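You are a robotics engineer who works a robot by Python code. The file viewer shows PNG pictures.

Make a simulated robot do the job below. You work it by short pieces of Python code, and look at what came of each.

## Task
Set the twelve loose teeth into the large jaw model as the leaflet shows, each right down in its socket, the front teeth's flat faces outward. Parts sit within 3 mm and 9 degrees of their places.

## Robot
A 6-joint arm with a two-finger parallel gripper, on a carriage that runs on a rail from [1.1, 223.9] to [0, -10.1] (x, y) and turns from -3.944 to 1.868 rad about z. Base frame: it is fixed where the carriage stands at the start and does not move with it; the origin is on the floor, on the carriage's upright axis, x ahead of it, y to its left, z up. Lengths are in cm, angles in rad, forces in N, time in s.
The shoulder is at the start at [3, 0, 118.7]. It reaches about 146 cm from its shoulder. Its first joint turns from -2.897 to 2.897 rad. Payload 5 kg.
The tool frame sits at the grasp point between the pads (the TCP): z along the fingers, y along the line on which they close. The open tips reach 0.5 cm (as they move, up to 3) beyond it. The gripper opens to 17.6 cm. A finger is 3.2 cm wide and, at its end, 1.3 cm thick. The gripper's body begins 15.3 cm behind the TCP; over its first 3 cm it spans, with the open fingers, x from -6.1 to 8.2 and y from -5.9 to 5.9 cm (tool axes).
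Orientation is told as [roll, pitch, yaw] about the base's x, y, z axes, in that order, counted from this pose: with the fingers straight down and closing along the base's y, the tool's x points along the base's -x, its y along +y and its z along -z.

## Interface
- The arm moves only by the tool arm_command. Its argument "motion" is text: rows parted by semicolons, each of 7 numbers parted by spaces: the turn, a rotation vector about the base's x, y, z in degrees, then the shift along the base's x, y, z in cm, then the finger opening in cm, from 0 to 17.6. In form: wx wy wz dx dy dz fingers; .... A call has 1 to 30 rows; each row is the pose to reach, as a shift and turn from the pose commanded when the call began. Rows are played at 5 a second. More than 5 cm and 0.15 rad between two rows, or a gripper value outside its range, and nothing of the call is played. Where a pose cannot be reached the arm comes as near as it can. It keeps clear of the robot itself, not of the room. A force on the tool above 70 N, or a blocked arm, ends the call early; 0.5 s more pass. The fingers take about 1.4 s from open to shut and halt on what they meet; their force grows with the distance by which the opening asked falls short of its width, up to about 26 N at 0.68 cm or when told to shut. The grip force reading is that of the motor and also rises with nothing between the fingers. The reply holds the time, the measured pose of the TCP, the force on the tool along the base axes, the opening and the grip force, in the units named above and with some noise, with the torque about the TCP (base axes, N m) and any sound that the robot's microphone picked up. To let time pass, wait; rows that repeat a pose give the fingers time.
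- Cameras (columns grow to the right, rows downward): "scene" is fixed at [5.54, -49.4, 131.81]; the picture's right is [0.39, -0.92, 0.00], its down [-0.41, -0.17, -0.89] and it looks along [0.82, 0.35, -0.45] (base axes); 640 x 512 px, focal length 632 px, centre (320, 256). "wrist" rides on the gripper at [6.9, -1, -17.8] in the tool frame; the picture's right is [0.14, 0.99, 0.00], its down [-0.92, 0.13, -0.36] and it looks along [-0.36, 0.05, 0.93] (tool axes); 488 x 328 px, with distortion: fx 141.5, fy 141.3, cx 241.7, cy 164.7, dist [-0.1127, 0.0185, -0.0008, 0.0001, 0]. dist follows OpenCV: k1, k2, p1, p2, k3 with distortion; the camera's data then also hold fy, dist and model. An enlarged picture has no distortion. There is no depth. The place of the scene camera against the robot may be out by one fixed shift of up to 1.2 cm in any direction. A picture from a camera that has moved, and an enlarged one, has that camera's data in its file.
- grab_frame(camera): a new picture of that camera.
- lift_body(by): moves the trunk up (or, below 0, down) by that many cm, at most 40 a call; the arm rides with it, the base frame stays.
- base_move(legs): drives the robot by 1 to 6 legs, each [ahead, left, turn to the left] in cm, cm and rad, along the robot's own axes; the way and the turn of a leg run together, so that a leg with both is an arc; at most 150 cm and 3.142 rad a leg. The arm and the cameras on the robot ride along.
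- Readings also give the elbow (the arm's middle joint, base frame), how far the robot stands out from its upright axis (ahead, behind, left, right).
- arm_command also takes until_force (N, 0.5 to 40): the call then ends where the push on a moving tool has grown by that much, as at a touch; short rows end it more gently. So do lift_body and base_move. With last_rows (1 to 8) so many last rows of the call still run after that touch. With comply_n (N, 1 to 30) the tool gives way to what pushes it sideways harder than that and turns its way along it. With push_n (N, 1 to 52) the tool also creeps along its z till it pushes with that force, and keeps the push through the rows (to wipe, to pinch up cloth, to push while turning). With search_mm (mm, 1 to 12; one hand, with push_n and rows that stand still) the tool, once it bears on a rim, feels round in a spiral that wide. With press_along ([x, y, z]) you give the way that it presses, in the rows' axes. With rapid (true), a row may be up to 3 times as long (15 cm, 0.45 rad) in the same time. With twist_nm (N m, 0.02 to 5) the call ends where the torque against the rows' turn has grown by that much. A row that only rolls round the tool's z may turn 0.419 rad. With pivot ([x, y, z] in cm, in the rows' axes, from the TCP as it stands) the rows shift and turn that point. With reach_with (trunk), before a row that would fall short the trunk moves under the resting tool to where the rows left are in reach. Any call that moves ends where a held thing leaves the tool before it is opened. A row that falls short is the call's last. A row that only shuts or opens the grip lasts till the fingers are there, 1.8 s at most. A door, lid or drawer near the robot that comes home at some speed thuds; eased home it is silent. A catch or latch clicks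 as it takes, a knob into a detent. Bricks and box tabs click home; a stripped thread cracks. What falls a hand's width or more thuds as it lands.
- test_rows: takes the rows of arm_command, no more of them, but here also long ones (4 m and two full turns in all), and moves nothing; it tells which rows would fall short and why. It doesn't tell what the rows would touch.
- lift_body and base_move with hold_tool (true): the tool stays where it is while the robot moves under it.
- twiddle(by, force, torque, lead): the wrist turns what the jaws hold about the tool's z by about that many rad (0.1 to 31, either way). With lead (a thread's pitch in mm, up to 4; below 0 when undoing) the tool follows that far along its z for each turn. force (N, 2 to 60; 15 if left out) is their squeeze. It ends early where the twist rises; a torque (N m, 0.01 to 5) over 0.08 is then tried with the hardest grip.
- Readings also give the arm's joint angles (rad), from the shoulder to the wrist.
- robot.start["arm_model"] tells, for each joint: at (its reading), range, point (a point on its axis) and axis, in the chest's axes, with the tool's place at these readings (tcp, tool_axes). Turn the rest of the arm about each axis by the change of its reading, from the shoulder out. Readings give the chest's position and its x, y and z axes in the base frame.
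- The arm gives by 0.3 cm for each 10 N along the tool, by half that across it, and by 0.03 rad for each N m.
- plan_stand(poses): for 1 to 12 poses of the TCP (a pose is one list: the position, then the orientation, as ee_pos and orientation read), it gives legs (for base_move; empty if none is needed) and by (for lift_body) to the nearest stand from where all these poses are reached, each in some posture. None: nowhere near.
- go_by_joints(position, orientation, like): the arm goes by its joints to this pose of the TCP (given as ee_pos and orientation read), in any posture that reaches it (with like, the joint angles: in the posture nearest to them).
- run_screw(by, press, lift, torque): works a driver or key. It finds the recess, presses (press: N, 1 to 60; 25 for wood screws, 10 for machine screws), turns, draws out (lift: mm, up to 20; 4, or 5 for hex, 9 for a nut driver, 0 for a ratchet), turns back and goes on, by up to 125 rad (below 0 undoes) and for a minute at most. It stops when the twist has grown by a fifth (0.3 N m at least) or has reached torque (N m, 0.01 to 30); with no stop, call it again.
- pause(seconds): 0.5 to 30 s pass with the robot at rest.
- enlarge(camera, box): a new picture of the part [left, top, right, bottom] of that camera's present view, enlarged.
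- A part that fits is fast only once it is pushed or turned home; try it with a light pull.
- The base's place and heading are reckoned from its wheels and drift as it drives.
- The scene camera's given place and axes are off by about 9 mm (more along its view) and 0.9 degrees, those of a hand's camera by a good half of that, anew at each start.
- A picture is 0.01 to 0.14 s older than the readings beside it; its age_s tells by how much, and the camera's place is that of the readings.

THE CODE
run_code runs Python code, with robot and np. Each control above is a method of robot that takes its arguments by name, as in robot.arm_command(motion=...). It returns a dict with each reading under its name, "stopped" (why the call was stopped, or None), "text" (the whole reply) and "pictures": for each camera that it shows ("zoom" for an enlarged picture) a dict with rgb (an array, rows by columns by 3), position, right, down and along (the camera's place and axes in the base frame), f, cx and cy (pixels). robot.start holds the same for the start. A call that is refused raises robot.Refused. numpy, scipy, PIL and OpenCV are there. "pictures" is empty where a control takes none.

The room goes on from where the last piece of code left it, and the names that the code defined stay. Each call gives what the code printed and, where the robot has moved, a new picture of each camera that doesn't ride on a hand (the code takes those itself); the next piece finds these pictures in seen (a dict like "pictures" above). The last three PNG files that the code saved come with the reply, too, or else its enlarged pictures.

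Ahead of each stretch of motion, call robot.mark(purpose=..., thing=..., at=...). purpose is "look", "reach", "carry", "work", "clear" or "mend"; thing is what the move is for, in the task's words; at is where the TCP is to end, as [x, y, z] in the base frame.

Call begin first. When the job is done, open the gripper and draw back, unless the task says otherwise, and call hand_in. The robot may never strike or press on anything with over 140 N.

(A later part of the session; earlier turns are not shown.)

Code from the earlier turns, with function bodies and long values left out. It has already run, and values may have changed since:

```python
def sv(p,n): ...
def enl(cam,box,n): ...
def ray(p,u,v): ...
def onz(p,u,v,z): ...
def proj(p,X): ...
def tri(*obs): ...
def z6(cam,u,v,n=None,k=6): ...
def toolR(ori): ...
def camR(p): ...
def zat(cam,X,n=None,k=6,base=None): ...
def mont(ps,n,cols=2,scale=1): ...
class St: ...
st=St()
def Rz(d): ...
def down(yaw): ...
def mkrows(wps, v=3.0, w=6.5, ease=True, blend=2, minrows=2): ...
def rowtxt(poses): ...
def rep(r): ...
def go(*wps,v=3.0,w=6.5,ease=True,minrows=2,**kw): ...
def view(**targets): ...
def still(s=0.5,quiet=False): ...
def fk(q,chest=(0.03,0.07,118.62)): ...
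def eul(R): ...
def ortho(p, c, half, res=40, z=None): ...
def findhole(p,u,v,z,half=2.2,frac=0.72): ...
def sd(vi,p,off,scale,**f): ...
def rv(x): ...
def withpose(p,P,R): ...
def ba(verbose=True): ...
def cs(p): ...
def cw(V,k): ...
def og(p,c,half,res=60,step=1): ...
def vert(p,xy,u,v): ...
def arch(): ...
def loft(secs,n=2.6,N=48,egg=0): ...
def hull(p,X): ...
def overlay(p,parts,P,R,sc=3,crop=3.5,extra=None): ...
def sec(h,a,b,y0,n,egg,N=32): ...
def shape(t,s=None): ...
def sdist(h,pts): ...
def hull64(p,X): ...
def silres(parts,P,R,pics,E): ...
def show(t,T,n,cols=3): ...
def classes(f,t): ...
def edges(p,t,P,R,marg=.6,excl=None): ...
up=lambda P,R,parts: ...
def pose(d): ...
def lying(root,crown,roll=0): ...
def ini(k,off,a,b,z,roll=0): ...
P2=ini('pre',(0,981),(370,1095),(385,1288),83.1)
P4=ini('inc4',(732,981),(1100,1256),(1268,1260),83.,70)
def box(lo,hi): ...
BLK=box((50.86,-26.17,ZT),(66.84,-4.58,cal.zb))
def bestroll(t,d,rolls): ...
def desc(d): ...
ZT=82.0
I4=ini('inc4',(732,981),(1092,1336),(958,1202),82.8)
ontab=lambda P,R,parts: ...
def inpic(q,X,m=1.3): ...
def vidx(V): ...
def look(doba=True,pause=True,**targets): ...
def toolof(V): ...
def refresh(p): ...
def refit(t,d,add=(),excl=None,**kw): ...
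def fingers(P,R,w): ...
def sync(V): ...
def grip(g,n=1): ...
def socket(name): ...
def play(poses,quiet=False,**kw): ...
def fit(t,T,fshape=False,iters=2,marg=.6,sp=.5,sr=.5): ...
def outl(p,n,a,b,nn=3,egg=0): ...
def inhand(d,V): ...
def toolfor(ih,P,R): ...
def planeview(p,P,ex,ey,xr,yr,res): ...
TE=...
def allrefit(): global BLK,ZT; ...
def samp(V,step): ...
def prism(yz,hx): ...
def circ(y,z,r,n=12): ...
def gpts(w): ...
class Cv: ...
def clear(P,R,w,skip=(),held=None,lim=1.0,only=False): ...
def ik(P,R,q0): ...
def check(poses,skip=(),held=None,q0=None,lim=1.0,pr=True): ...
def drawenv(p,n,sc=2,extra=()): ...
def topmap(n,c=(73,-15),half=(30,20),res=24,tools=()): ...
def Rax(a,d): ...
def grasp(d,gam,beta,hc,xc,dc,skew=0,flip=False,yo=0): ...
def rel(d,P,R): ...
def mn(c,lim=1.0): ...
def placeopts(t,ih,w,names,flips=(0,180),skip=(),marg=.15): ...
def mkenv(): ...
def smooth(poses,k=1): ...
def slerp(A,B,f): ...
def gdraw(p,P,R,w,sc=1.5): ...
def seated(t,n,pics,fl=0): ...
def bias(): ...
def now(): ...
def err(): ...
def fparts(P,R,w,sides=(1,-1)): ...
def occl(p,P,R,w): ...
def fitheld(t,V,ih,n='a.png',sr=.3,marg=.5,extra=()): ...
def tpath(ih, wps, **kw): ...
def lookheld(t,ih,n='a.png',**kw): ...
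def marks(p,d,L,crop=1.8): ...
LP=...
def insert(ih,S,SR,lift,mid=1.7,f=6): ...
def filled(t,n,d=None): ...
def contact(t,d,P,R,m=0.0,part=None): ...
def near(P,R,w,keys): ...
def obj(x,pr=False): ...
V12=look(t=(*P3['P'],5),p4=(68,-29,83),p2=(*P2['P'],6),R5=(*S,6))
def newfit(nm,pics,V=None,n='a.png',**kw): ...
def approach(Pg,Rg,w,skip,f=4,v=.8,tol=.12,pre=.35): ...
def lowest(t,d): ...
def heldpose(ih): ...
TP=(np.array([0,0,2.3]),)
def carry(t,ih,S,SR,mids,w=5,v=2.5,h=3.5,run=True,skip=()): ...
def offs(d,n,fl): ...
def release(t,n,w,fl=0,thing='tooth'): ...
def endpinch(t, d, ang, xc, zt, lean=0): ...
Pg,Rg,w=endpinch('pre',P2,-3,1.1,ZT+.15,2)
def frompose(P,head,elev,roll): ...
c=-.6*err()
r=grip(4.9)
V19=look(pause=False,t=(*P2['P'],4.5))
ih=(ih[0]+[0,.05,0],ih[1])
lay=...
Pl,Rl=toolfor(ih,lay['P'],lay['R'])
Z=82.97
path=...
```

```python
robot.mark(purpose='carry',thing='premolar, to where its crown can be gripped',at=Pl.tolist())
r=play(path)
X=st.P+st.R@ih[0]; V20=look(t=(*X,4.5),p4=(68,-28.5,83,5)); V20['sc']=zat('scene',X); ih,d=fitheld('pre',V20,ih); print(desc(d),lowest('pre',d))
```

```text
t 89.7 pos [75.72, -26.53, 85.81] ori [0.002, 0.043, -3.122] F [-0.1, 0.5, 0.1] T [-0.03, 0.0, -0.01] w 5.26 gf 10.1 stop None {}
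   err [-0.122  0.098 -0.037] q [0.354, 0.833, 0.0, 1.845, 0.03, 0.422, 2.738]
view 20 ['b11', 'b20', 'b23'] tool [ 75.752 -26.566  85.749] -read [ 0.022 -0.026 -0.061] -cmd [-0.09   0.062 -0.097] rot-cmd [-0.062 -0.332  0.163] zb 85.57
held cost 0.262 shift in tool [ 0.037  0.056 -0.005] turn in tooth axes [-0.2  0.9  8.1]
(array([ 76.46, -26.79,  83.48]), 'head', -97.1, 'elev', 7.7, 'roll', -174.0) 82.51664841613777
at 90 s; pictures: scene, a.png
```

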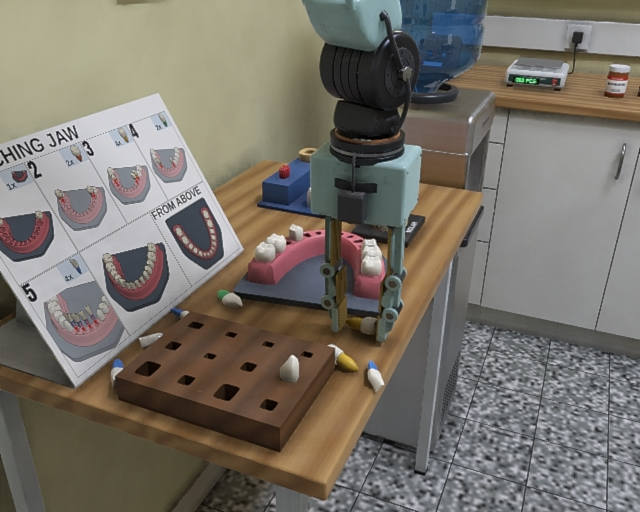

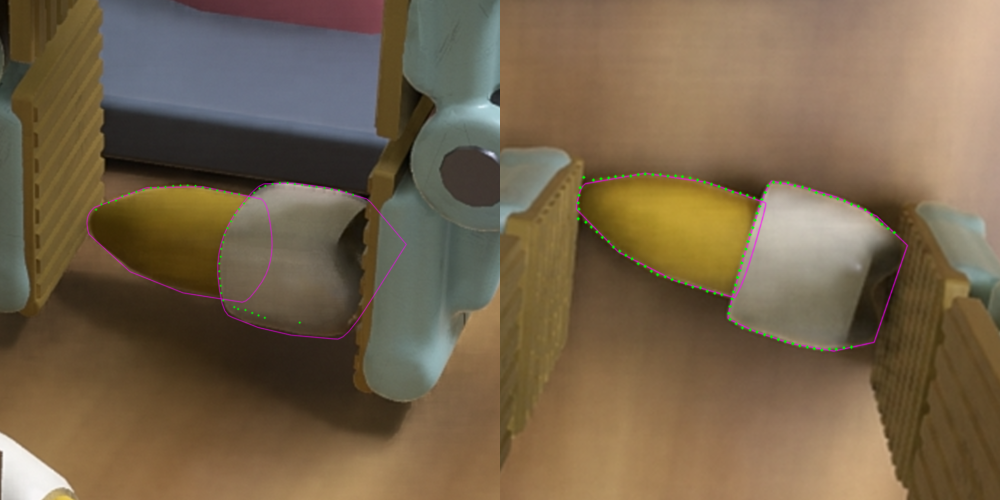

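```python
sc2=zat('scene',socket('L4')[0]+[0,0,1]); d4=seated('pre','L4',[cs(sc2)]); show('pre',[d4],'b.png',1)
def laydown(nm,t,ih,wopen,k=5):
    r=go((st.P+[0,0,ZT+.03-lowest(t,heldpose(ih))],None,None),v=.3,ease=False,until_force=3)
    d=heldpose(ih); d['con']=ontab; print('lowest',lowest(t,d)); TE[nm]=(t,d); mkenv()
    grip(wopen)
    V=look(pause=False,t=(*d['P'],k)); V['sc']=zat('scene',d['P']); newfit(nm,[cw(V,'t'),cs(V['sc'])],V); return V,d
V21,P2=laydown('P2','pre',ih,6.2,4.5)
GC=(4,0,1.3,-1.05,.5,0)
Pg,Rg=grasp(P2,*GC); X=Pg+Rg@TP[0]
path=tpath(TP,[(st.P+st.R@TP[0]+[0,0,3],None,None),(X+[0,-1,3.2],slerp(st.R,Rg,.5),3.2),(X+[0,-1,1.8],Rg,None),(X+[0,-.3,.8],Rg,None)],w=6)
Q=check(path,lim=2); print(robot.test_rows(motion=rowtxt(path))['text'])
```

```text
L4 cost 0.217 off [ 0.01  -0.019  0.091] rot [-0.1 -0.1 -3.5]
t 90.9 pos [75.89, -26.72, 85.37] ori [0.004, 0.043, -3.121] F [-1.0, 0.7, -1.5] T [0.0, 0.03, -0.02] w 5.26 gf 9.4 stop None {}
   err [ 0.048 -0.092  0.004] q [0.356, 0.838, 0.0, 1.845, 0.031, 0.419, 2.737]
lowest 82.07785561339759
t 91.7 pos [75.89, -26.74, 85.35] ori [0.004, 0.043, -3.121] F [0.4, -1.0, -0.1] T [-0.03, 0.01, -0.01] w 6.19 gf 0.1 stop None {'mean force': [0.09, -0.09, -0.18]}
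   err [ 0.048 -0.112 -0.016] q [0.356, 0.838, 0.0, 1.845, 0.031, 0.419, 2.737]
view 21 ['b20', 'b23'] tool [ 75.834 -26.675  85.373] -read [-0.056  0.065  0.023] -cmd [-0.008 -0.047  0.008] rot-cmd [-0.143 -0.31   0.242] zb 85.57
P2 cost 0.513 [ 76.61 -26.9   83.02] head -96.2 elev 8.0 roll 156.2 moved [-0.009  0.08  -0.023]
22 rows; clear {'table': (0.88, 0), 'P2': (0.35, 0), 'plate': (1.91, 21)} 
  q end [0.735 1.338 0.    1.22  0.928 1.713 0.468] max step [0.039 0.049 0.078 0.203 0.091 0.288] limit margin [2.11  0.722 0.677 1.838 0.284 0.259] min|j6| 0.42
every row is in reach
at 92 s; pictures: scene, b.png, a.png
```

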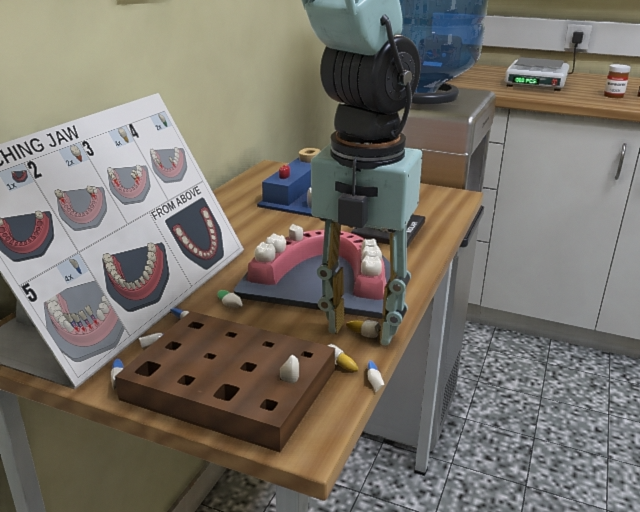

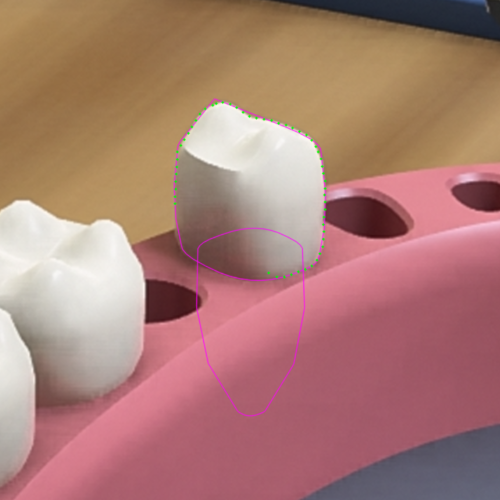

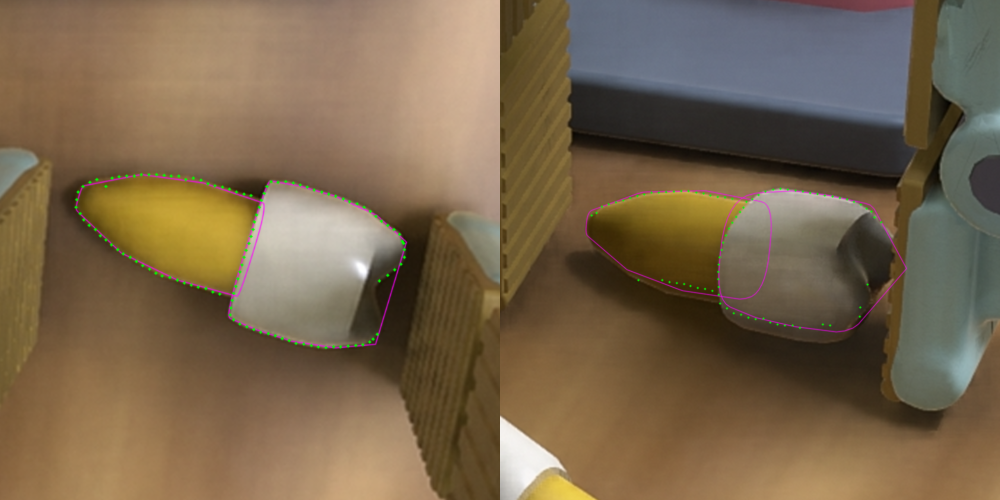

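```python
P2.update(frompose([76.6,-26.9,82.98],-96.2,7,180)); Pg,Rg=grasp(P2,*GC)
robot.mark(purpose='reach',thing='crown of the premolar',at=Pg.tolist())
path=[(P,R,6.2 if i<4 else 3.2) for i,(P,R,g) in enumerate(path)]
play(path)
V22=look(t=(*P2['P'],6),p4=(68,-28.5,83,5)); V22['sc']=zat('scene',P2['P'])
newfit('P2',[cw(V22,'t'),cs(V22['sc'])],V22,sr=.1); mont([marks(cw(V22,'t'),P2,LP)],'b.png',1)
```

```text
t 96.7 pos [76.28, -30.63, 85.41] ori [0.02, 1.363, -1.662] F [0.0, -0.1, -0.3] T [-0.03, 0.03, 0.0] w 3.21 gf 0.1 stop None {}
   err [ 0.031 -0.087 -0.109] q [0.737, 1.34, 0.0, 1.218, 0.929, 1.712, 0.464]
view 22 ['b02', 'b03', 'b11', 'b13', 'b20', 'b21', 'b22', 'b23', 'b12'] tool [ 76.283 -30.694  85.379] -read [-0.097 -0.054 -0.001] -cmd [ 0.034 -0.151 -0.14 ] rot-cmd [ 0.021 -0.212 -0.016] zb 85.58
P2 cost 0.392 [ 76.59 -26.9   82.96] head -96.6 elev 7.6 roll 179.7 moved [-0.008  0.002 -0.025]
at 97 s; pictures: scene, a.png, b.png
```

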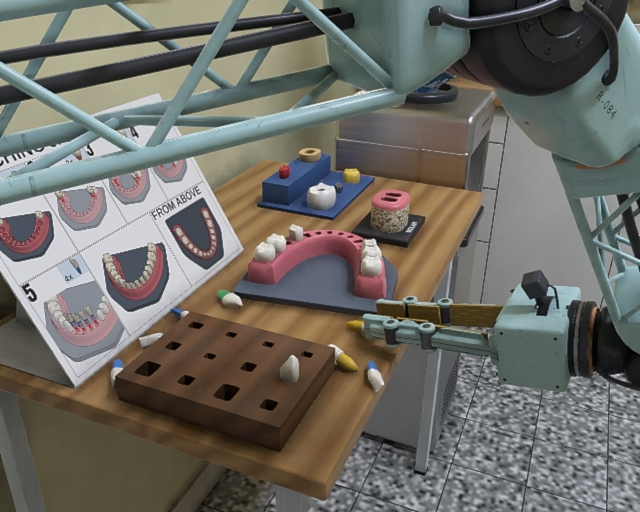

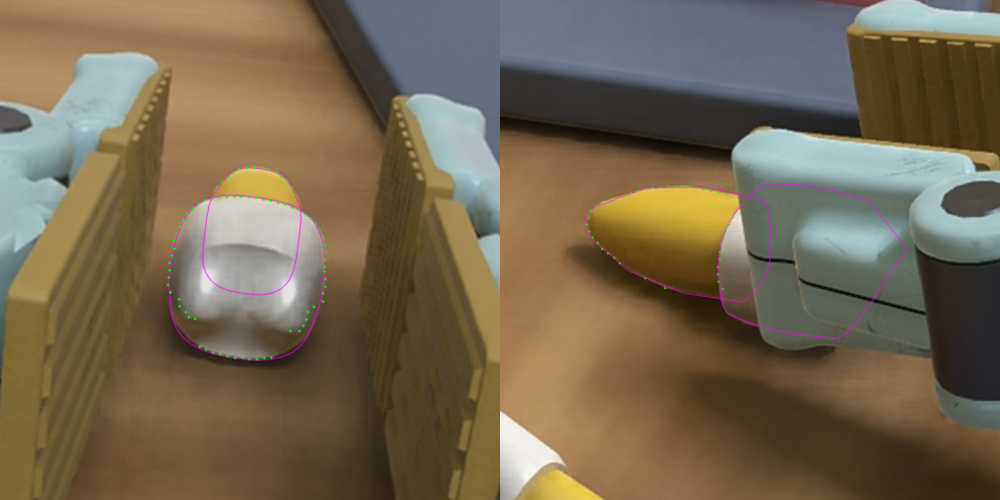

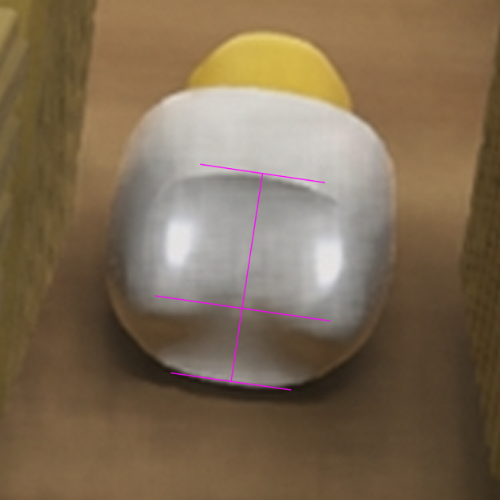

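```python
Pg,Rg=grasp(P2,*GC)
r=approach(Pg,Rg,None,('P2',),pre=0,v=.4)
def take(nm,g,n='a.png'):
    t,d0=TE[nm]; r=grip(g)
    V=look(pause=False,t=(*d0['P'],6)); V['sc']=zat('scene',d0['P']); ih,d=fitheld(t,V,rel(d0,*toolof(V)),n)
    del TE[nm]; mkenv(); return V,ih,d
if not r['stopped']:
    V23,ih,d=take('P2',1.6); placeopts('pre',ih,2.38,['L5'],marg=.1)
    S,SR=socket('L5'); SR=SR@Rz(180)
    path,Pg=carry('pre',ih,S,SR,[(P2['P']+[0,0,3],0.02),([80,-22,94],.45),(S+[-1,-2,7.2],.97)],h=3.7)
```

```text
t 98.5 pos [76.27, -30.05, 84.61] ori [-0.002, 1.369, -1.69] F [-0.3, 1.0, -0.7] T [-0.02, -0.01, 0.03] w 3.21 gf 0.0 stop None {}
   err [ 0.088  0.115 -0.102] q [0.733, 1.351, 0.0, 1.223, 0.939, 1.707, 0.459]
  off [-0.03   0.151 -0.018] {'table': 0.45}
t 99.7 pos [76.26, -30.04, 84.61] ori [-0.002, 1.369, -1.69] F [-0.2, 0.0, -0.9] T [-0.04, 0.04, 0.01] w 2.39 gf 25.2 stop None {'mean force': [0.3, 0.11, -0.11]}
   err [ 0.078  0.125 -0.102] q [0.733, 1.351, 0.0, 1.223, 0.939, 1.707, 0.459]
view 23 ['b02', 'b03', 'b11', 'b12', 'b13', 'b20', 'b21', 'b22', 'b23'] tool [ 76.236 -30.097  84.565] -read [-0.024 -0.057 -0.045] -cmd [ 0.054  0.068 -0.147] rot-cmd [ 0.078  0.017 -0.114] zb 85.6
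held cost 0.452 shift in tool [ 0.03   0.031 -0.   ] turn in tooth axes [ 0.1 -0.5  0.8]
L5 0 lift 1.7 {'L4': 0.1} eul [  0.  -4. 165.] q [ 0.1   0.94  1.43  0.01  0.86 -2.99]
L5 180 lift 1.9 {'L6': 0.18} eul [  0.  -4. -15.] q [ 0.09  0.85  1.64 -0.02  0.57  0.19]
27 rows; clear {'table': (0.57, 0), 'L6': (0.65, 26), 'L4': (0.68, 26), 'gum': (0.84, 26)} 
  q end [ 0.089  0.81   0.     1.635 -0.018  0.619  0.189] max step [0.036 0.033 0.027 0.068 0.066 0.035] limit margin [2.129 0.708 0.931 1.923 0.299 2.543] min|j6| 0.62
every row is in reach
at 100 s; pictures: scene, a.png
```

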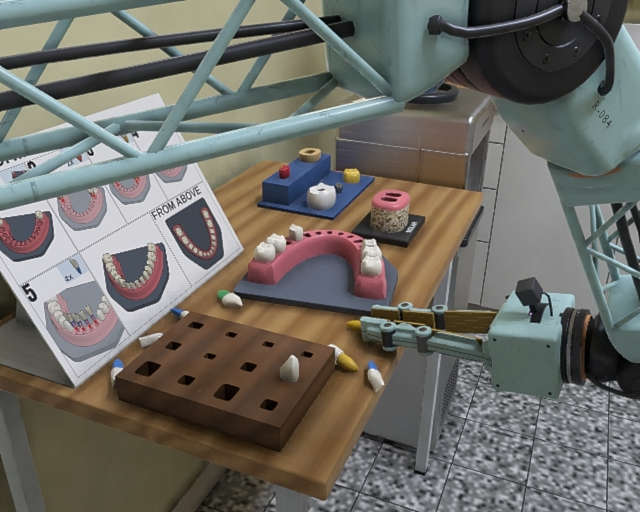

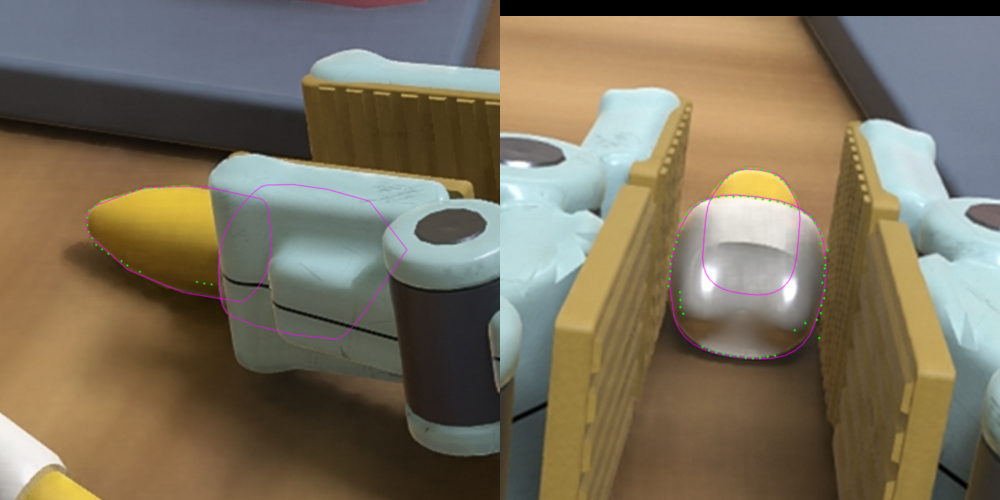

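```python
robot.mark(purpose='carry',thing='premolar',at=(Pg+[0,0,1.7]).tolist())
play(path); ih0=ih
V24,ih,d=lookheld('pre',ih)
S,SR=offs(d,'L5',180); mont([marks(p,d,LP) for p in d['pics']],'b.png')
```

```text
t 105.5 pos [89.01, -7.93, 93.57] ori [0.003, -0.076, -0.257] F [0.9, 0.9, -1.4] T [-0.02, -0.02, -0.02] w 2.39 gf 25.6 stop None {}
   err [-0.014  0.055 -0.147] q [0.089, 0.813, 0.0, 1.635, -0.017, 0.616, 0.183]
view 24 ['L3'] tool [88.959 -7.968 93.598] -read [-0.031 -0.028 -0.012] -cmd [-0.065  0.017 -0.12 ] rot-cmd [0.002 0.124 0.445] zb 85.6
held cost 1.181 shift in tool [-0.068 -0.081  0.035] turn in tooth axes [-0.6 -0.7  6.3]
to socket [-0.027 -0.078  3.546] [0.782 0.661 6.789]
at 106 s; pictures: scene, a.png, b.png
```

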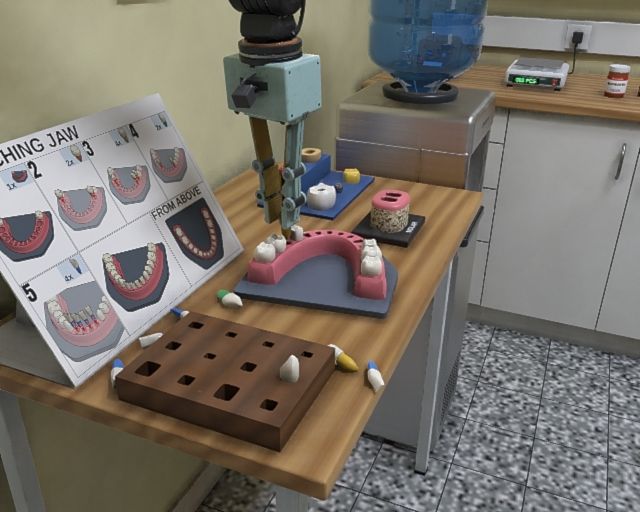

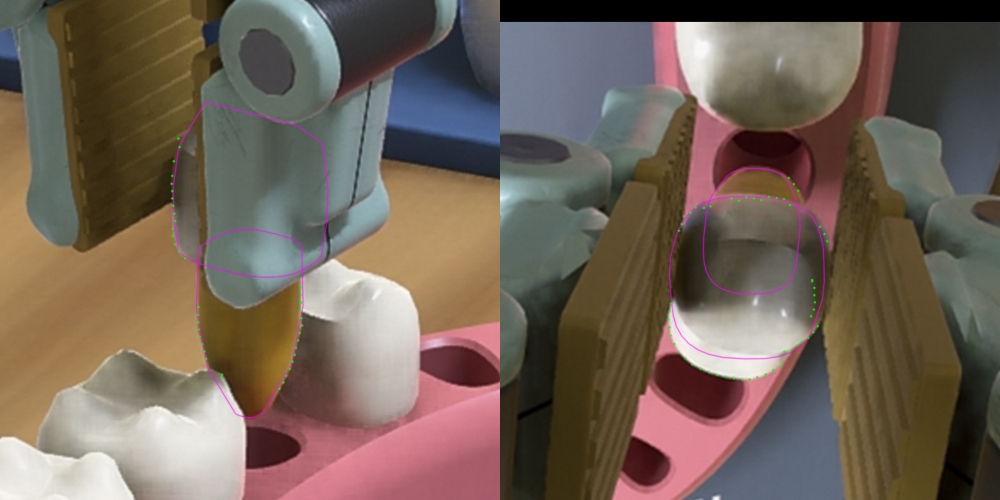

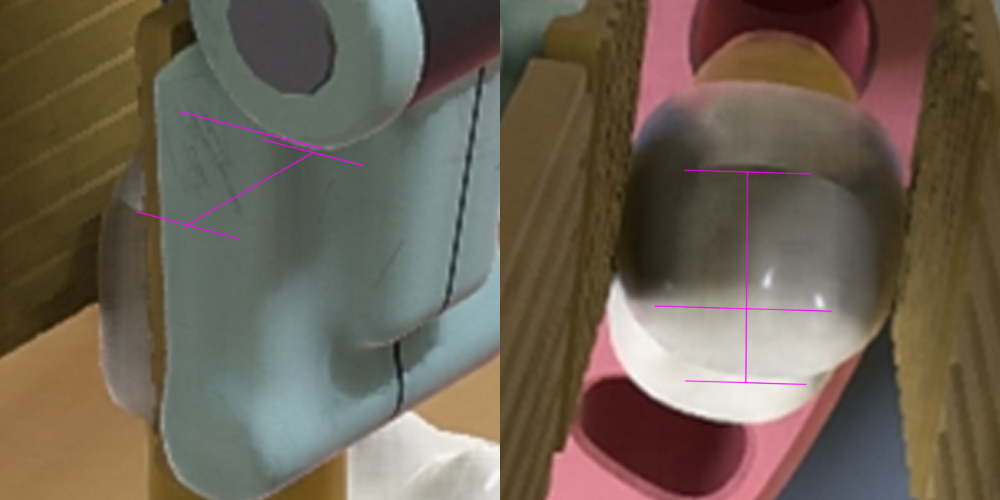

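```python
ih=ih0
r=insert(ih,S,SR,1.8,mid=1.8)
e=heldpose(ih)['P']-S; print(e)
if e[2]<2.1 and np.linalg.norm(e[:2])<.17: V25=release('pre','L5',3.1,thing='premolar')
```

```text
t 107.2 pos [89.16, -7.95, 91.8] ori [0.006, -0.073, -0.258] F [0.6, 0.8, -0.3] T [-0.09, -0.01, 0.03] w 2.39 gf 25.3 stop None {}
   err [ 0.092  0.037 -0.091] q [0.091, 0.834, 0.0, 1.634, -0.014, 0.599, 0.178]
  offset [ 0.1   -0.001  1.769]
[0.088 0.021 1.763]
t 108.0 pos [89.15, -7.96, 91.83] ori [0.006, -0.075, -0.263] F [0.1, -0.4, 0.4] T [0.03, -0.03, 0.0] w 3.12 gf 0.0 stop None {'mean force': [0.0, -0.07, -0.12]}
   err [ 0.082  0.027 -0.061] q [0.091, 0.834, 0.0, 1.635, -0.016, 0.599, 0.185]
view 25 ['L2', 'L3'] tool [89.11  -8.033 91.83 ] -read [-0.04  -0.073 -0.   ] -cmd [ 0.041 -0.046 -0.061] rot-cmd [0.173 0.128 0.112] zb 85.6
L5 cost 0.53 off [ 0.03   0.026 -0.026] rot [-0.3  0.3 -1.2]
at 108 s; pictures: scene, a.png
```

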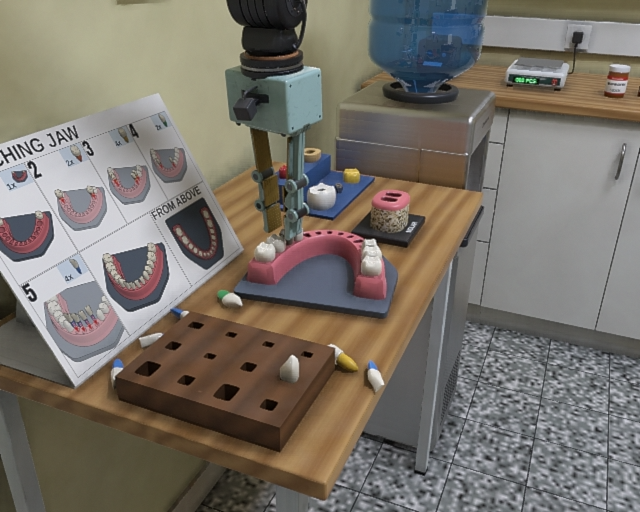

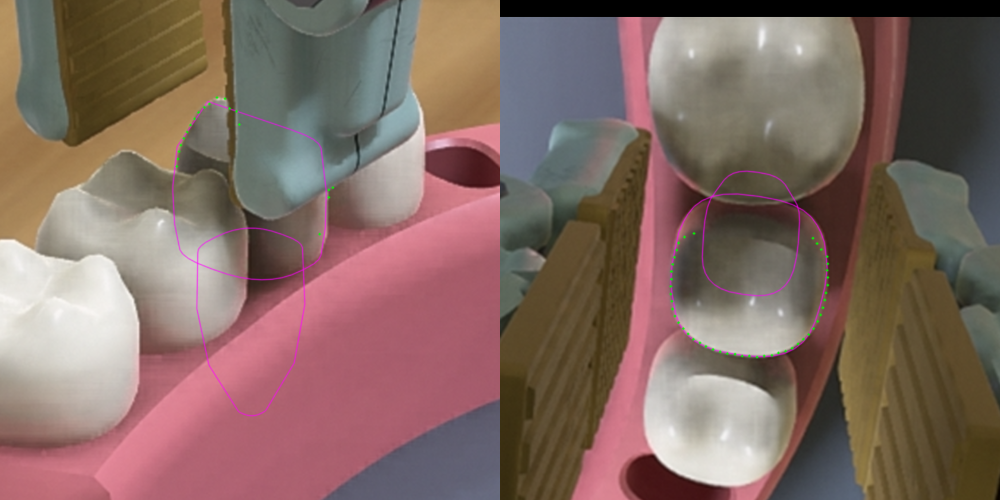

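```python
filled('pre','L5')
refit('pre',P4,[cw(V20,'p4'),cw(V12,'p4')],fparts(*toolof(V12),2.66),marg=.3); refit('inc',I4,[cw(V20,'p4')],marg=.3)
allrefit(); mkenv()
for ang in(38,43,48,53,58):
  for lean in(0,-8,8):
    for xc in(-1.3,):
      Pg,Rg,w=endpinch('pre',P4,ang,xc,ZT+.13,lean); c=contact('pre',P4,Pg,Rg); v=c[0]-c[1]
      print(ang,lean,xc,clear(Pg+Rg[:,1]*.15,Rg,w+.8,('P4',)),c[0],c[1],'fric',round(np.degrees(np.arctan2(np.hypot(v[0],v[2]),v[1])),1))
Pg,Rg,w=endpinch('pre',P4,45,-1.3,ZT+.13,0)
topmap('a.png',(68,-27),(8,7),60,[(Pg+Rg[:,1]*.15,Rg,w+.8)])
```

```text
P4 0.324 [ 68.23 -26.31  83.14] head 76.4 elev 12.2 roll 47.1 82.04
C1 0.227 [76.02 -5.16 82.87] head -121.1 elev 3.6 roll 11.4 82.04
C2 0.155 [ 58.86 -23.48  85.59] head -65.7 elev 89.9 roll -114.2 82.69
I1 0.4 [54.83 -1.52 82.72] head -140.2 elev 3.1 roll 161.6 82.03
I2 0.384 [63.21 -2.06 82.84] head 149.4 elev 5.9 roll -138.6 82.04
I3 0.281 [69.04 -1.88 82.9 ] head -104.7 elev -0.8 roll 91.2 82.02
I4 0.51 [ 67.25 -31.29  82.89] head -155.1 elev 4.5 roll -40.8 82.07
38 0 -1.3 {'table': 0.13, 'block': 0.81, 'I4': 0.44} [1.499 2.312 2.057] [-1.126 -2.312  2.504] fric 29.9
38 -8 -1.3 {'table': 0.13, 'block': 0.45, 'I4': 0.51} [1.404 2.312 2.076] [-1.182 -2.299  2.823] fric 30.3
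38 8 -1.3 {'table': 0.13, 'block': 0.81, 'I4': 0.34} [1.539 2.312 2.49 ] [-1.122 -2.312  2.567] fric 29.9
43 0 -1.3 {'table': 0.13, 'block': 0.99, 'I4': 0.32} [1.098 2.418 2.057] [-1.113 -2.418  2.504] fric 25.0
43 -8 -1.3 {'table': 0.13, 'block': 0.66, 'I4': 0.38} [1.007 2.418 2.132] [-1.171 -2.408  2.821] fric 25.3
43 8 -1.3 {'table': 0.13, 'block': 0.99, 'I4': 0.24} [1.142 2.418 2.434] [-1.11  -2.418  2.569] fric 25.0
48 0 -1.3 {'table': 0.13, 'I4': 0.21} [0.679 2.505 2.057] [-1.102 -2.505  2.504] fric 20.1
48 -8 -1.3 {'table': 0.13, 'block': 0.88, 'I4': 0.27} [0.592 2.505 2.19 ] [-1.161 -2.499  2.82 ] fric 20.4
48 8 -1.3 {'table': 0.13, 'I4': 0.14} [0.727 2.505 2.376] [-1.099 -2.505  2.57 ] fric 20.1
53 0 -1.3 {'table': 0.13, 'I4': 0.12} [0.245 2.573 2.057] [-1.11  -2.573  2.471] fric 15.4
53 -8 -1.3 {'table': 0.13, 'I4': 0.17} [0.163 2.573 2.251] [-1.121 -2.573  2.849] fric 15.4
53 8 -1.3 {'table': 0.13, 'I4': 0.04} [0.297 2.573 2.315] [-1.102 -2.573  2.536] fric 15.4
58 0 -1.3 {'table': 0.13, 'I4': 0.03} [-0.201  2.623  2.057] [-1.102 -2.623  2.471] fric 10.7
58 -8 -1.3 {'table': 0.13, 'block': 0.81, 'I4': 0.08} [-0.279  2.623  2.313] [-1.113 -2.623  2.848] fric 10.7
58 8 -1.3 {'table': 0.13, 'I4': 0.06} [-0.144  2.623  2.253] [-1.094 -2.623  2.538] fric 10.7
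at 108 s; pictures: a.png
```

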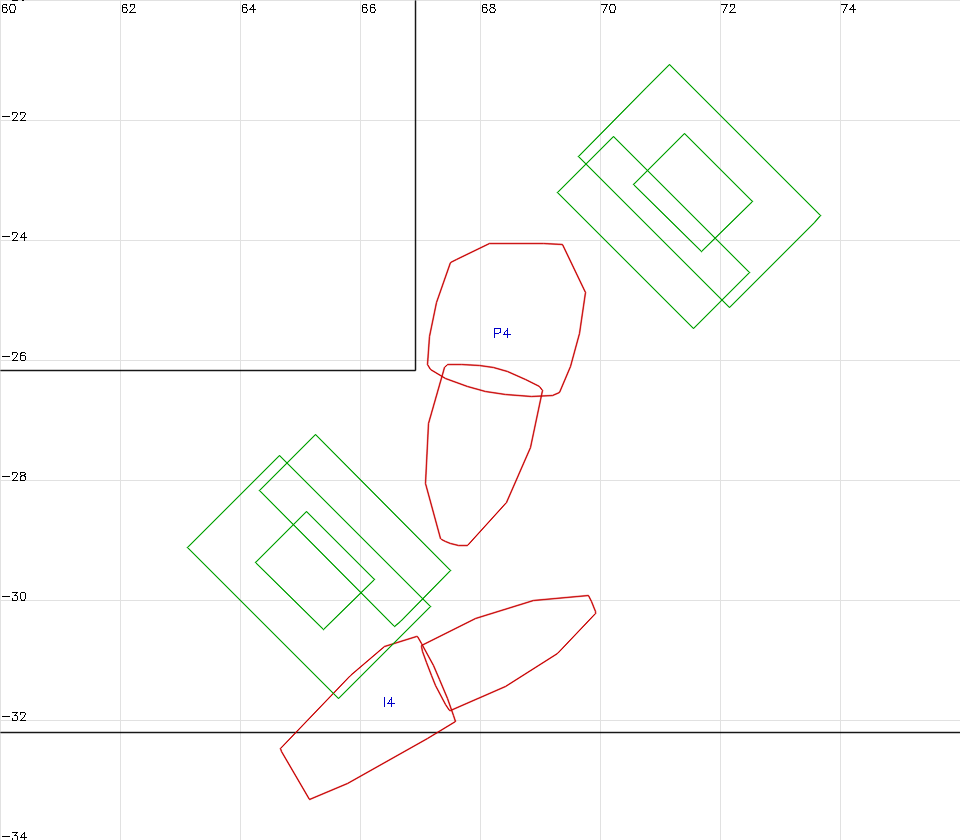

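```python
Pg,Rg,w=endpinch('pre',P4,47,-1.38,ZT+.15,0); WO=w+1.0
Pg=Pg+Rg[:,1]*.4; Pa=Pg-Rg[:,1]*.3+Rg[:,0]*.55
print(w,clear(Pg,Rg,WO),clear(Pa,Rg,WO))
Hh=Pa+[0,0,2.3]
path=smooth(mkrows([(st.P+[0,0,3.0],None,None),([77,-19,94.5],slerp(st.R,Rg,.6),WO),(Hh+[.6,-.3,6],Rg,None),(Hh+[.2,-.3,3],Rg,None),(Hh,Rg,None)]))
check(path,lim=2)
robot.mark(purpose='reach',thing='last premolar',at=Pg.tolist())
play(path)
V26=look(t=(*(P4['P']+[0,-1.5,0]),4)); V26['sc']=zat('scene',P4['P']+[0,-2,1],k=5)
Pt,Rt=toolof(V26)
mont([gdraw(cw(V26,'t'),Pt,Rt,V26['w']),gdraw(cs(V26['sc']),Pt,Rt,V26['w'],1),overlay(cw(V26,'t'),shape('pre'),P4['P'],P4['R']),overlay(cs(V26['sc']),shape('inc'),I4['P'],I4['R'])],'a.png')
```

```text
4.97790716907047 {'table': 0.15, 'block': 0.98, 'P4': 0.14, 'I4': 0.38} {'table': 0.15, 'block': 0.83, 'P4': 0.46, 'I4': 0.71}
15 rows; clear {'L6': (0.62, 0), 'L4': (1.59, 0), 'L5': (0.84, 0), 'block': (0.83, 14), 'P4': (1.28, 14), 'I4': (1.45, 14)} 
  q end [0.381 0.76  0.    1.997 0.    0.385 0.369] max step [0.033 0.027 0.04  0.002 0.039 0.028] limit margin [2.479 1.225 0.568 2.844 1.387 2.627] min|j6| 0.38
t 111.5 pos [67.98, -25.9, 87.13] ori [0.002, 0.005, -0.743] F [-0.5, 0.3, -0.6] T [0.01, -0.06, -0.01] w 5.98 gf 0.1 stop None {}
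   err [ 0.137  0.009 -0.27 ] q [0.38, 0.766, 0.0, 1.991, 0.009, 0.387, 0.354]
view 26 ['L1', 'L2', 'L3', 'R1', 'R2', 'R3', 'b21', 'b12', 'b23'] tool [ 67.986 -25.894  87.198] -read [-0.014 -0.004  0.068] -cmd [ 0.143  0.014 -0.202] rot-cmd [0.259 0.063 0.467] zb 85.6
at 112 s; pictures: scene, a.png
```

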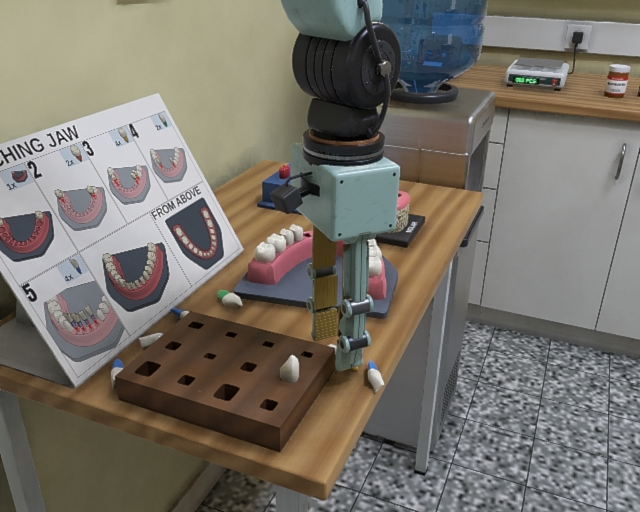

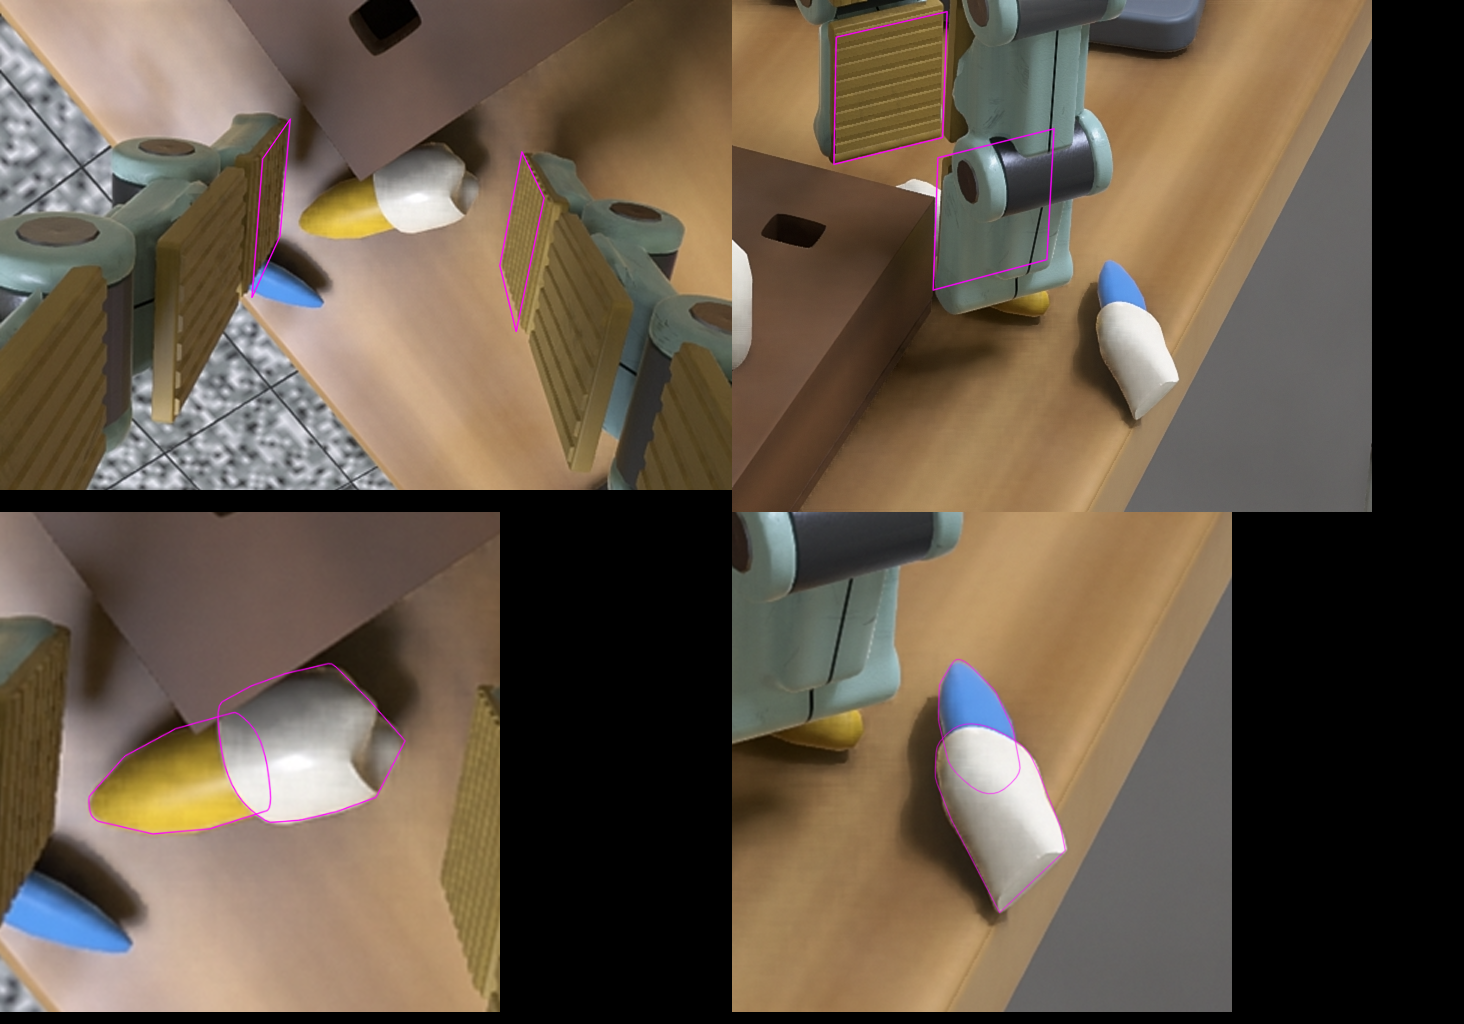

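```python
Pc=Pg-Rg[:,1]*.4
r=go((Pc+Rg[:,0]*.55+Rg[:,1]*.05+[0,0,.25]-.6*err(),Rg,w+.65),v=.6,until_force=4)
print(Rg.T@(now()[0]-Pc),clear(*now(),r['grip_width']))
if not r['stopped']:
    r=go((Pc+Rg[:,1]*.15+Rg[:,0]*.03-err(),Rg,w+.33),v=.15,ease=False,until_force=4)
    print(Rg.T@(now()[0]-Pc),clear(*now(),r['grip_width']),contact('pre',P4,*now())[:2])
mont([zat('scene',P4['P']+[0,-2,1]),zat('wrist',P4['P']+[0,-1,0],k=4)],'a.png',scale=1.25)
```

```text
t 113.5 pos [67.62, -25.98, 85.34] ori [0.0, 0.006, -0.752] F [0.3, 0.4, -0.4] T [0.06, 0.0, -0.01] w 5.73 gf 0.0 stop None {}
   err [-0.103 -0.026 -0.131] q [0.384, 0.791, 0.0, 1.998, 0.01, 0.358, 0.358]
[ 0.672 -0.117 -0.308] {'table': 0.45, 'block': 0.8, 'P4': 0.24, 'I4': 0.82}
t 115.0 pos [68.46, -26.23, 85.03] ori [0.0, 0.006, -0.752] F [1.0, -0.4, -0.1] T [-0.05, 0.04, -0.02] w 5.42 gf 0.0 stop None {}
   err [ 0.085 -0.034 -0.133] q [0.382, 0.799, 0.0, 1.979, 0.01, 0.367, 0.36]
[-0.113  0.273  0.002] {'table': 0.14, 'block': 0.93, 'P4': 0.0, 'I4': 0.37} (array([0.788, 2.215, 2.079]), array([-1.091, -2.76 ,  2.515]))
at 115 s; pictures: scene, a.png
```

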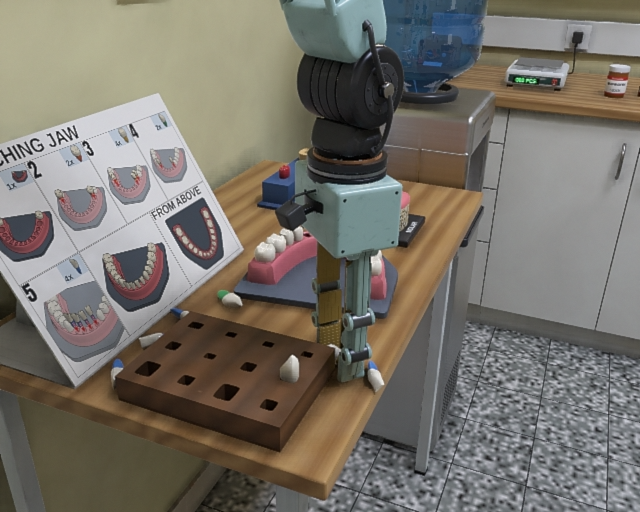

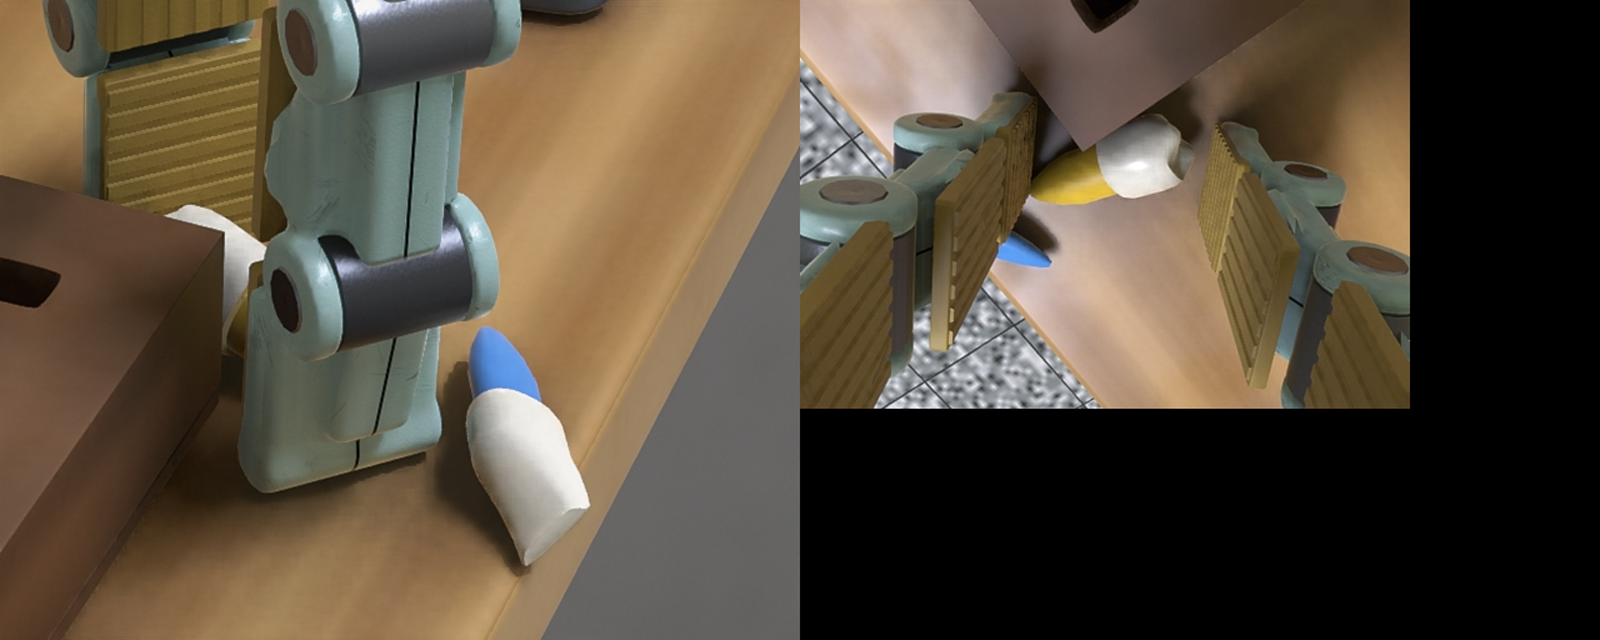

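```python
r=grip(4.6)
V27=look(pause=False,t=(*P4['P'],4.5)); V27['sc']=zat('scene',P4['P']); ih,d=fitheld('pre',V27,rel(P4,*toolof(V27)),extra=[BLK],sr=.1); print(desc(d))
```

```text
t 115.6 pos [68.47, -26.22, 85.02] ori [0.0, 0.006, -0.752] F [0.1, 0.2, 0.3] T [0.03, -0.02, 0.0] w 4.71 gf 1.4 stop None {'mean force': [0.2, 0.36, 0.0]}
   err [ 0.095 -0.024 -0.143] q [0.382, 0.799, 0.0, 1.979, 0.01, 0.365, 0.36]
view 27 ['L1', 'L2', 'R1', 'R2', 'R3', 'L3', 'b21', 'b12', 'b23'] tool [ 68.433 -26.203  85.047] -read [-0.037  0.017  0.027] -cmd [ 0.058 -0.007 -0.116] rot-cmd [ 0.263  0.167 -0.045] zb 85.6
held cost 0.693 shift in tool [0.106 0.298 0.027] turn in tooth axes [-4.3  3.9 -1.5]
(array([ 68.35, -26.02,  83.12]), 'head', 82.3, 'elev', 12.5, 'roll', 44.4)
at 116 s; pictures: scene, a.png
```

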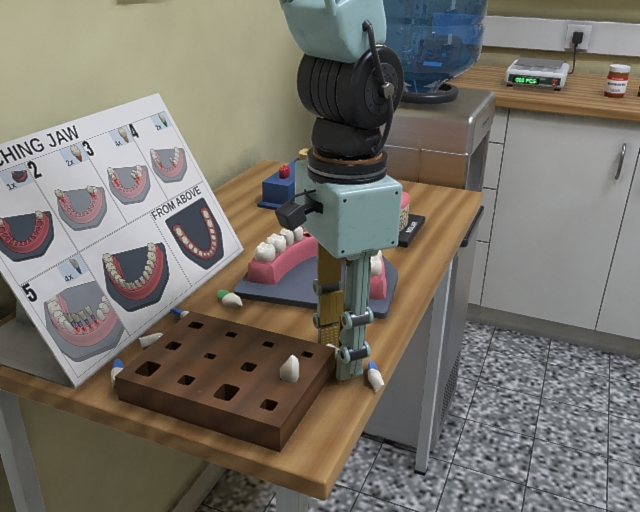

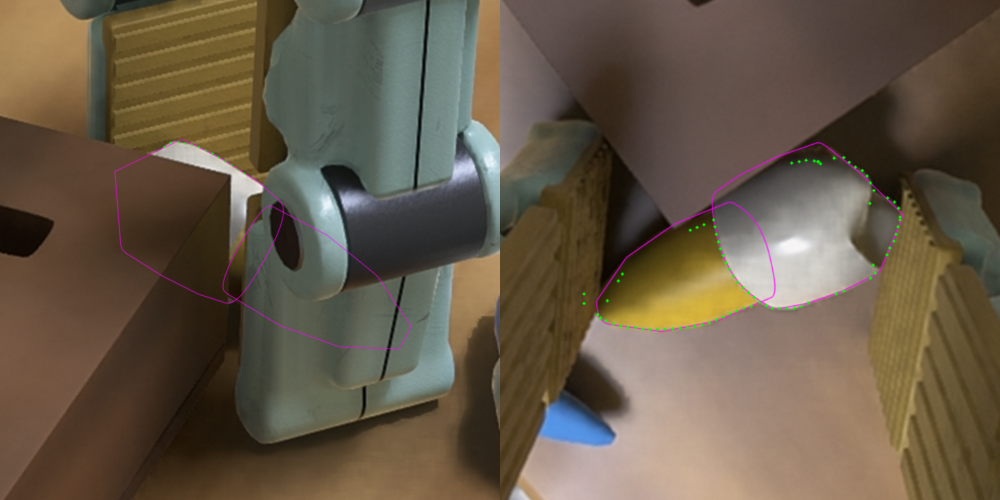

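```python
print(contact('pre',d,*toolof(V27))[:2])
r=grip(4.3)
V28=look(pause=False,t=(*P4['P'],4.5)); V28['sc']=zat('scene',P4['P']); ih,d=fitheld('pre',V28,ih,extra=[BLK],sr=.1); print(desc(d))
```

```text
(array([1.081, 2.426, 2.017]), array([-1.263, -2.342,  2.514]))
t 116.2 pos [68.47, -26.22, 85.02] ori [0.003, 0.006, -0.747] F [-0.5, -0.3, 0.3] T [-0.01, 0.0, -0.02] w 4.71 gf 10.5 stop None {'mean force': [-0.21, -0.14, -0.09]}
   err [ 0.095 -0.024 -0.143] q [0.382, 0.799, 0.0, 1.979, 0.01, 0.365, 0.354]
view 28 ['L1', 'L2', 'R1', 'R2', 'R3', 'L3', 'b21', 'b12', 'b23'] tool [ 68.429 -26.204  85.022] -read [-0.041  0.016  0.002] -cmd [ 0.054 -0.008 -0.141] rot-cmd [0.353 0.123 0.231] zb 85.6
held cost 0.591 shift in tool [-0.117  0.092  0.213] turn in tooth axes [-1.9 -1.1 13.8]
(array([ 68.5 , -26.03,  82.88]), 'head', 82.9, 'elev', 14.8, 'roll', 58.0)
at 116 s; pictures: scene, a.png
```

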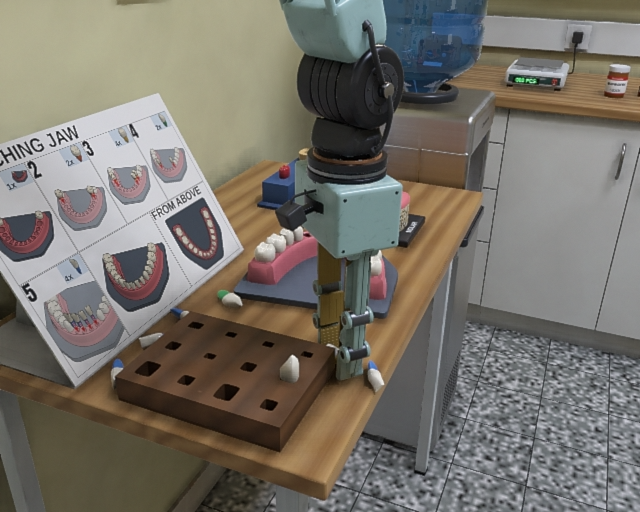

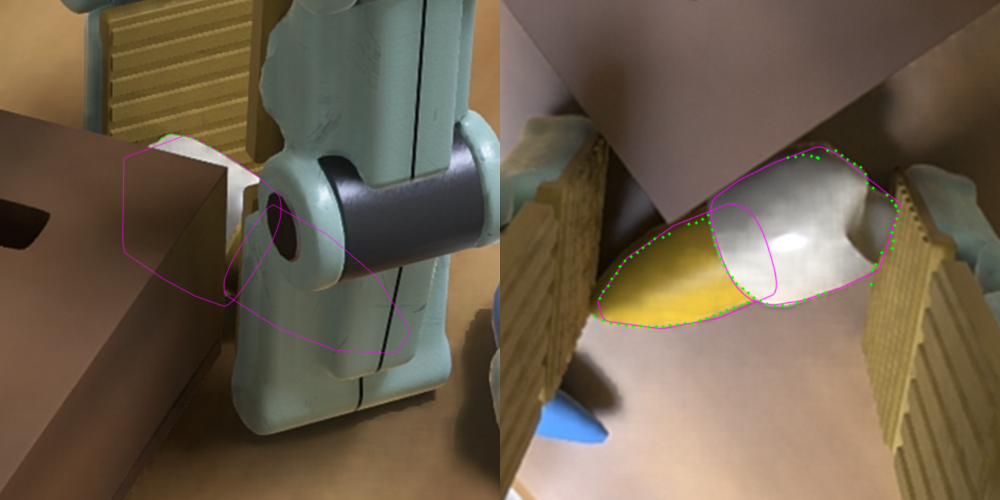

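```python
d=frompose([68.36,-26.03,83.14],82.3,12.3,46); ih=rel(d,*toolof(V28)); del TE['P4']; mkenv(); X=st.P+st.R@ih[0]
path=tpath(ih,[(X+[.15,.25,1.2],None,None),(X+[.4,.3,2.3],None,None),(X+[4.5,.5,2.3],None,None),(X+[5.7,1.2,1.4],None,None),(X+[5.7,1.2,.5],None,None)],v=1.)
check(path,held=('pre',*ih,4.71),lim=2); print(clear(*path[-1][:2],5.7,lim=3))
robot.mark(purpose='carry',thing='premolar, to where its crown can be gripped',at=(path[-1][0]-[0,0,.5]).tolist())
r=play(path)
X=st.P+st.R@ih[0]; V29=look(pause=False,t=(*X,4.5)); V29['sc']=zat('scene',X); ih2,d=fitheld('pre',V29,ih,sr=.1); print(desc(d),lowest('pre',d))
```

```text
12 rows; clear {'table': (0.42, 0), 'block': (0.28, 0), 'I4': (0.69, 0)} 
  q end [ 0.339  0.826  0.     1.865 -0.     0.451  0.411] max step [0.007 0.01  0.02  0.01  0.014 0.015] limit margin [2.48  1.234 0.582 2.852 1.546 2.591] min|j6| 0.36
{'table': 0.71, 'block': 2.79, 'plate': 2.62, 'I4': 1.84}
t 118.9 pos [74.09, -25.15, 85.56] ori [0.003, -0.003, -0.748] F [0.7, -0.3, 0.0] T [0.01, 0.04, -0.03] w 4.71 gf 10.4 stop None {}
   err [ 0.015 -0.154 -0.103] q [0.34, 0.827, 0.0, 1.866, 0.005, 0.445, 0.401]
view 29 ['L1', 'R1', 'R2', 'R3', 'L2', 'L3', 'b21'] tool [ 74.107 -25.137  85.561] -read [0.017 0.013 0.001] -cmd [ 0.032 -0.141 -0.102] rot-cmd [ 0.02  -0.26   0.198] zb 85.6
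held cost 0.508 shift in tool [0.019 0.055 0.076] turn in tooth axes [-3.7 -0.4 -0.6]
(array([ 74.07, -24.92,  83.6 ]), 'head', 84.8, 'elev', 14.9, 'roll', 44.4) 82.41125177557713
at 119 s; pictures: scene, a.png
```

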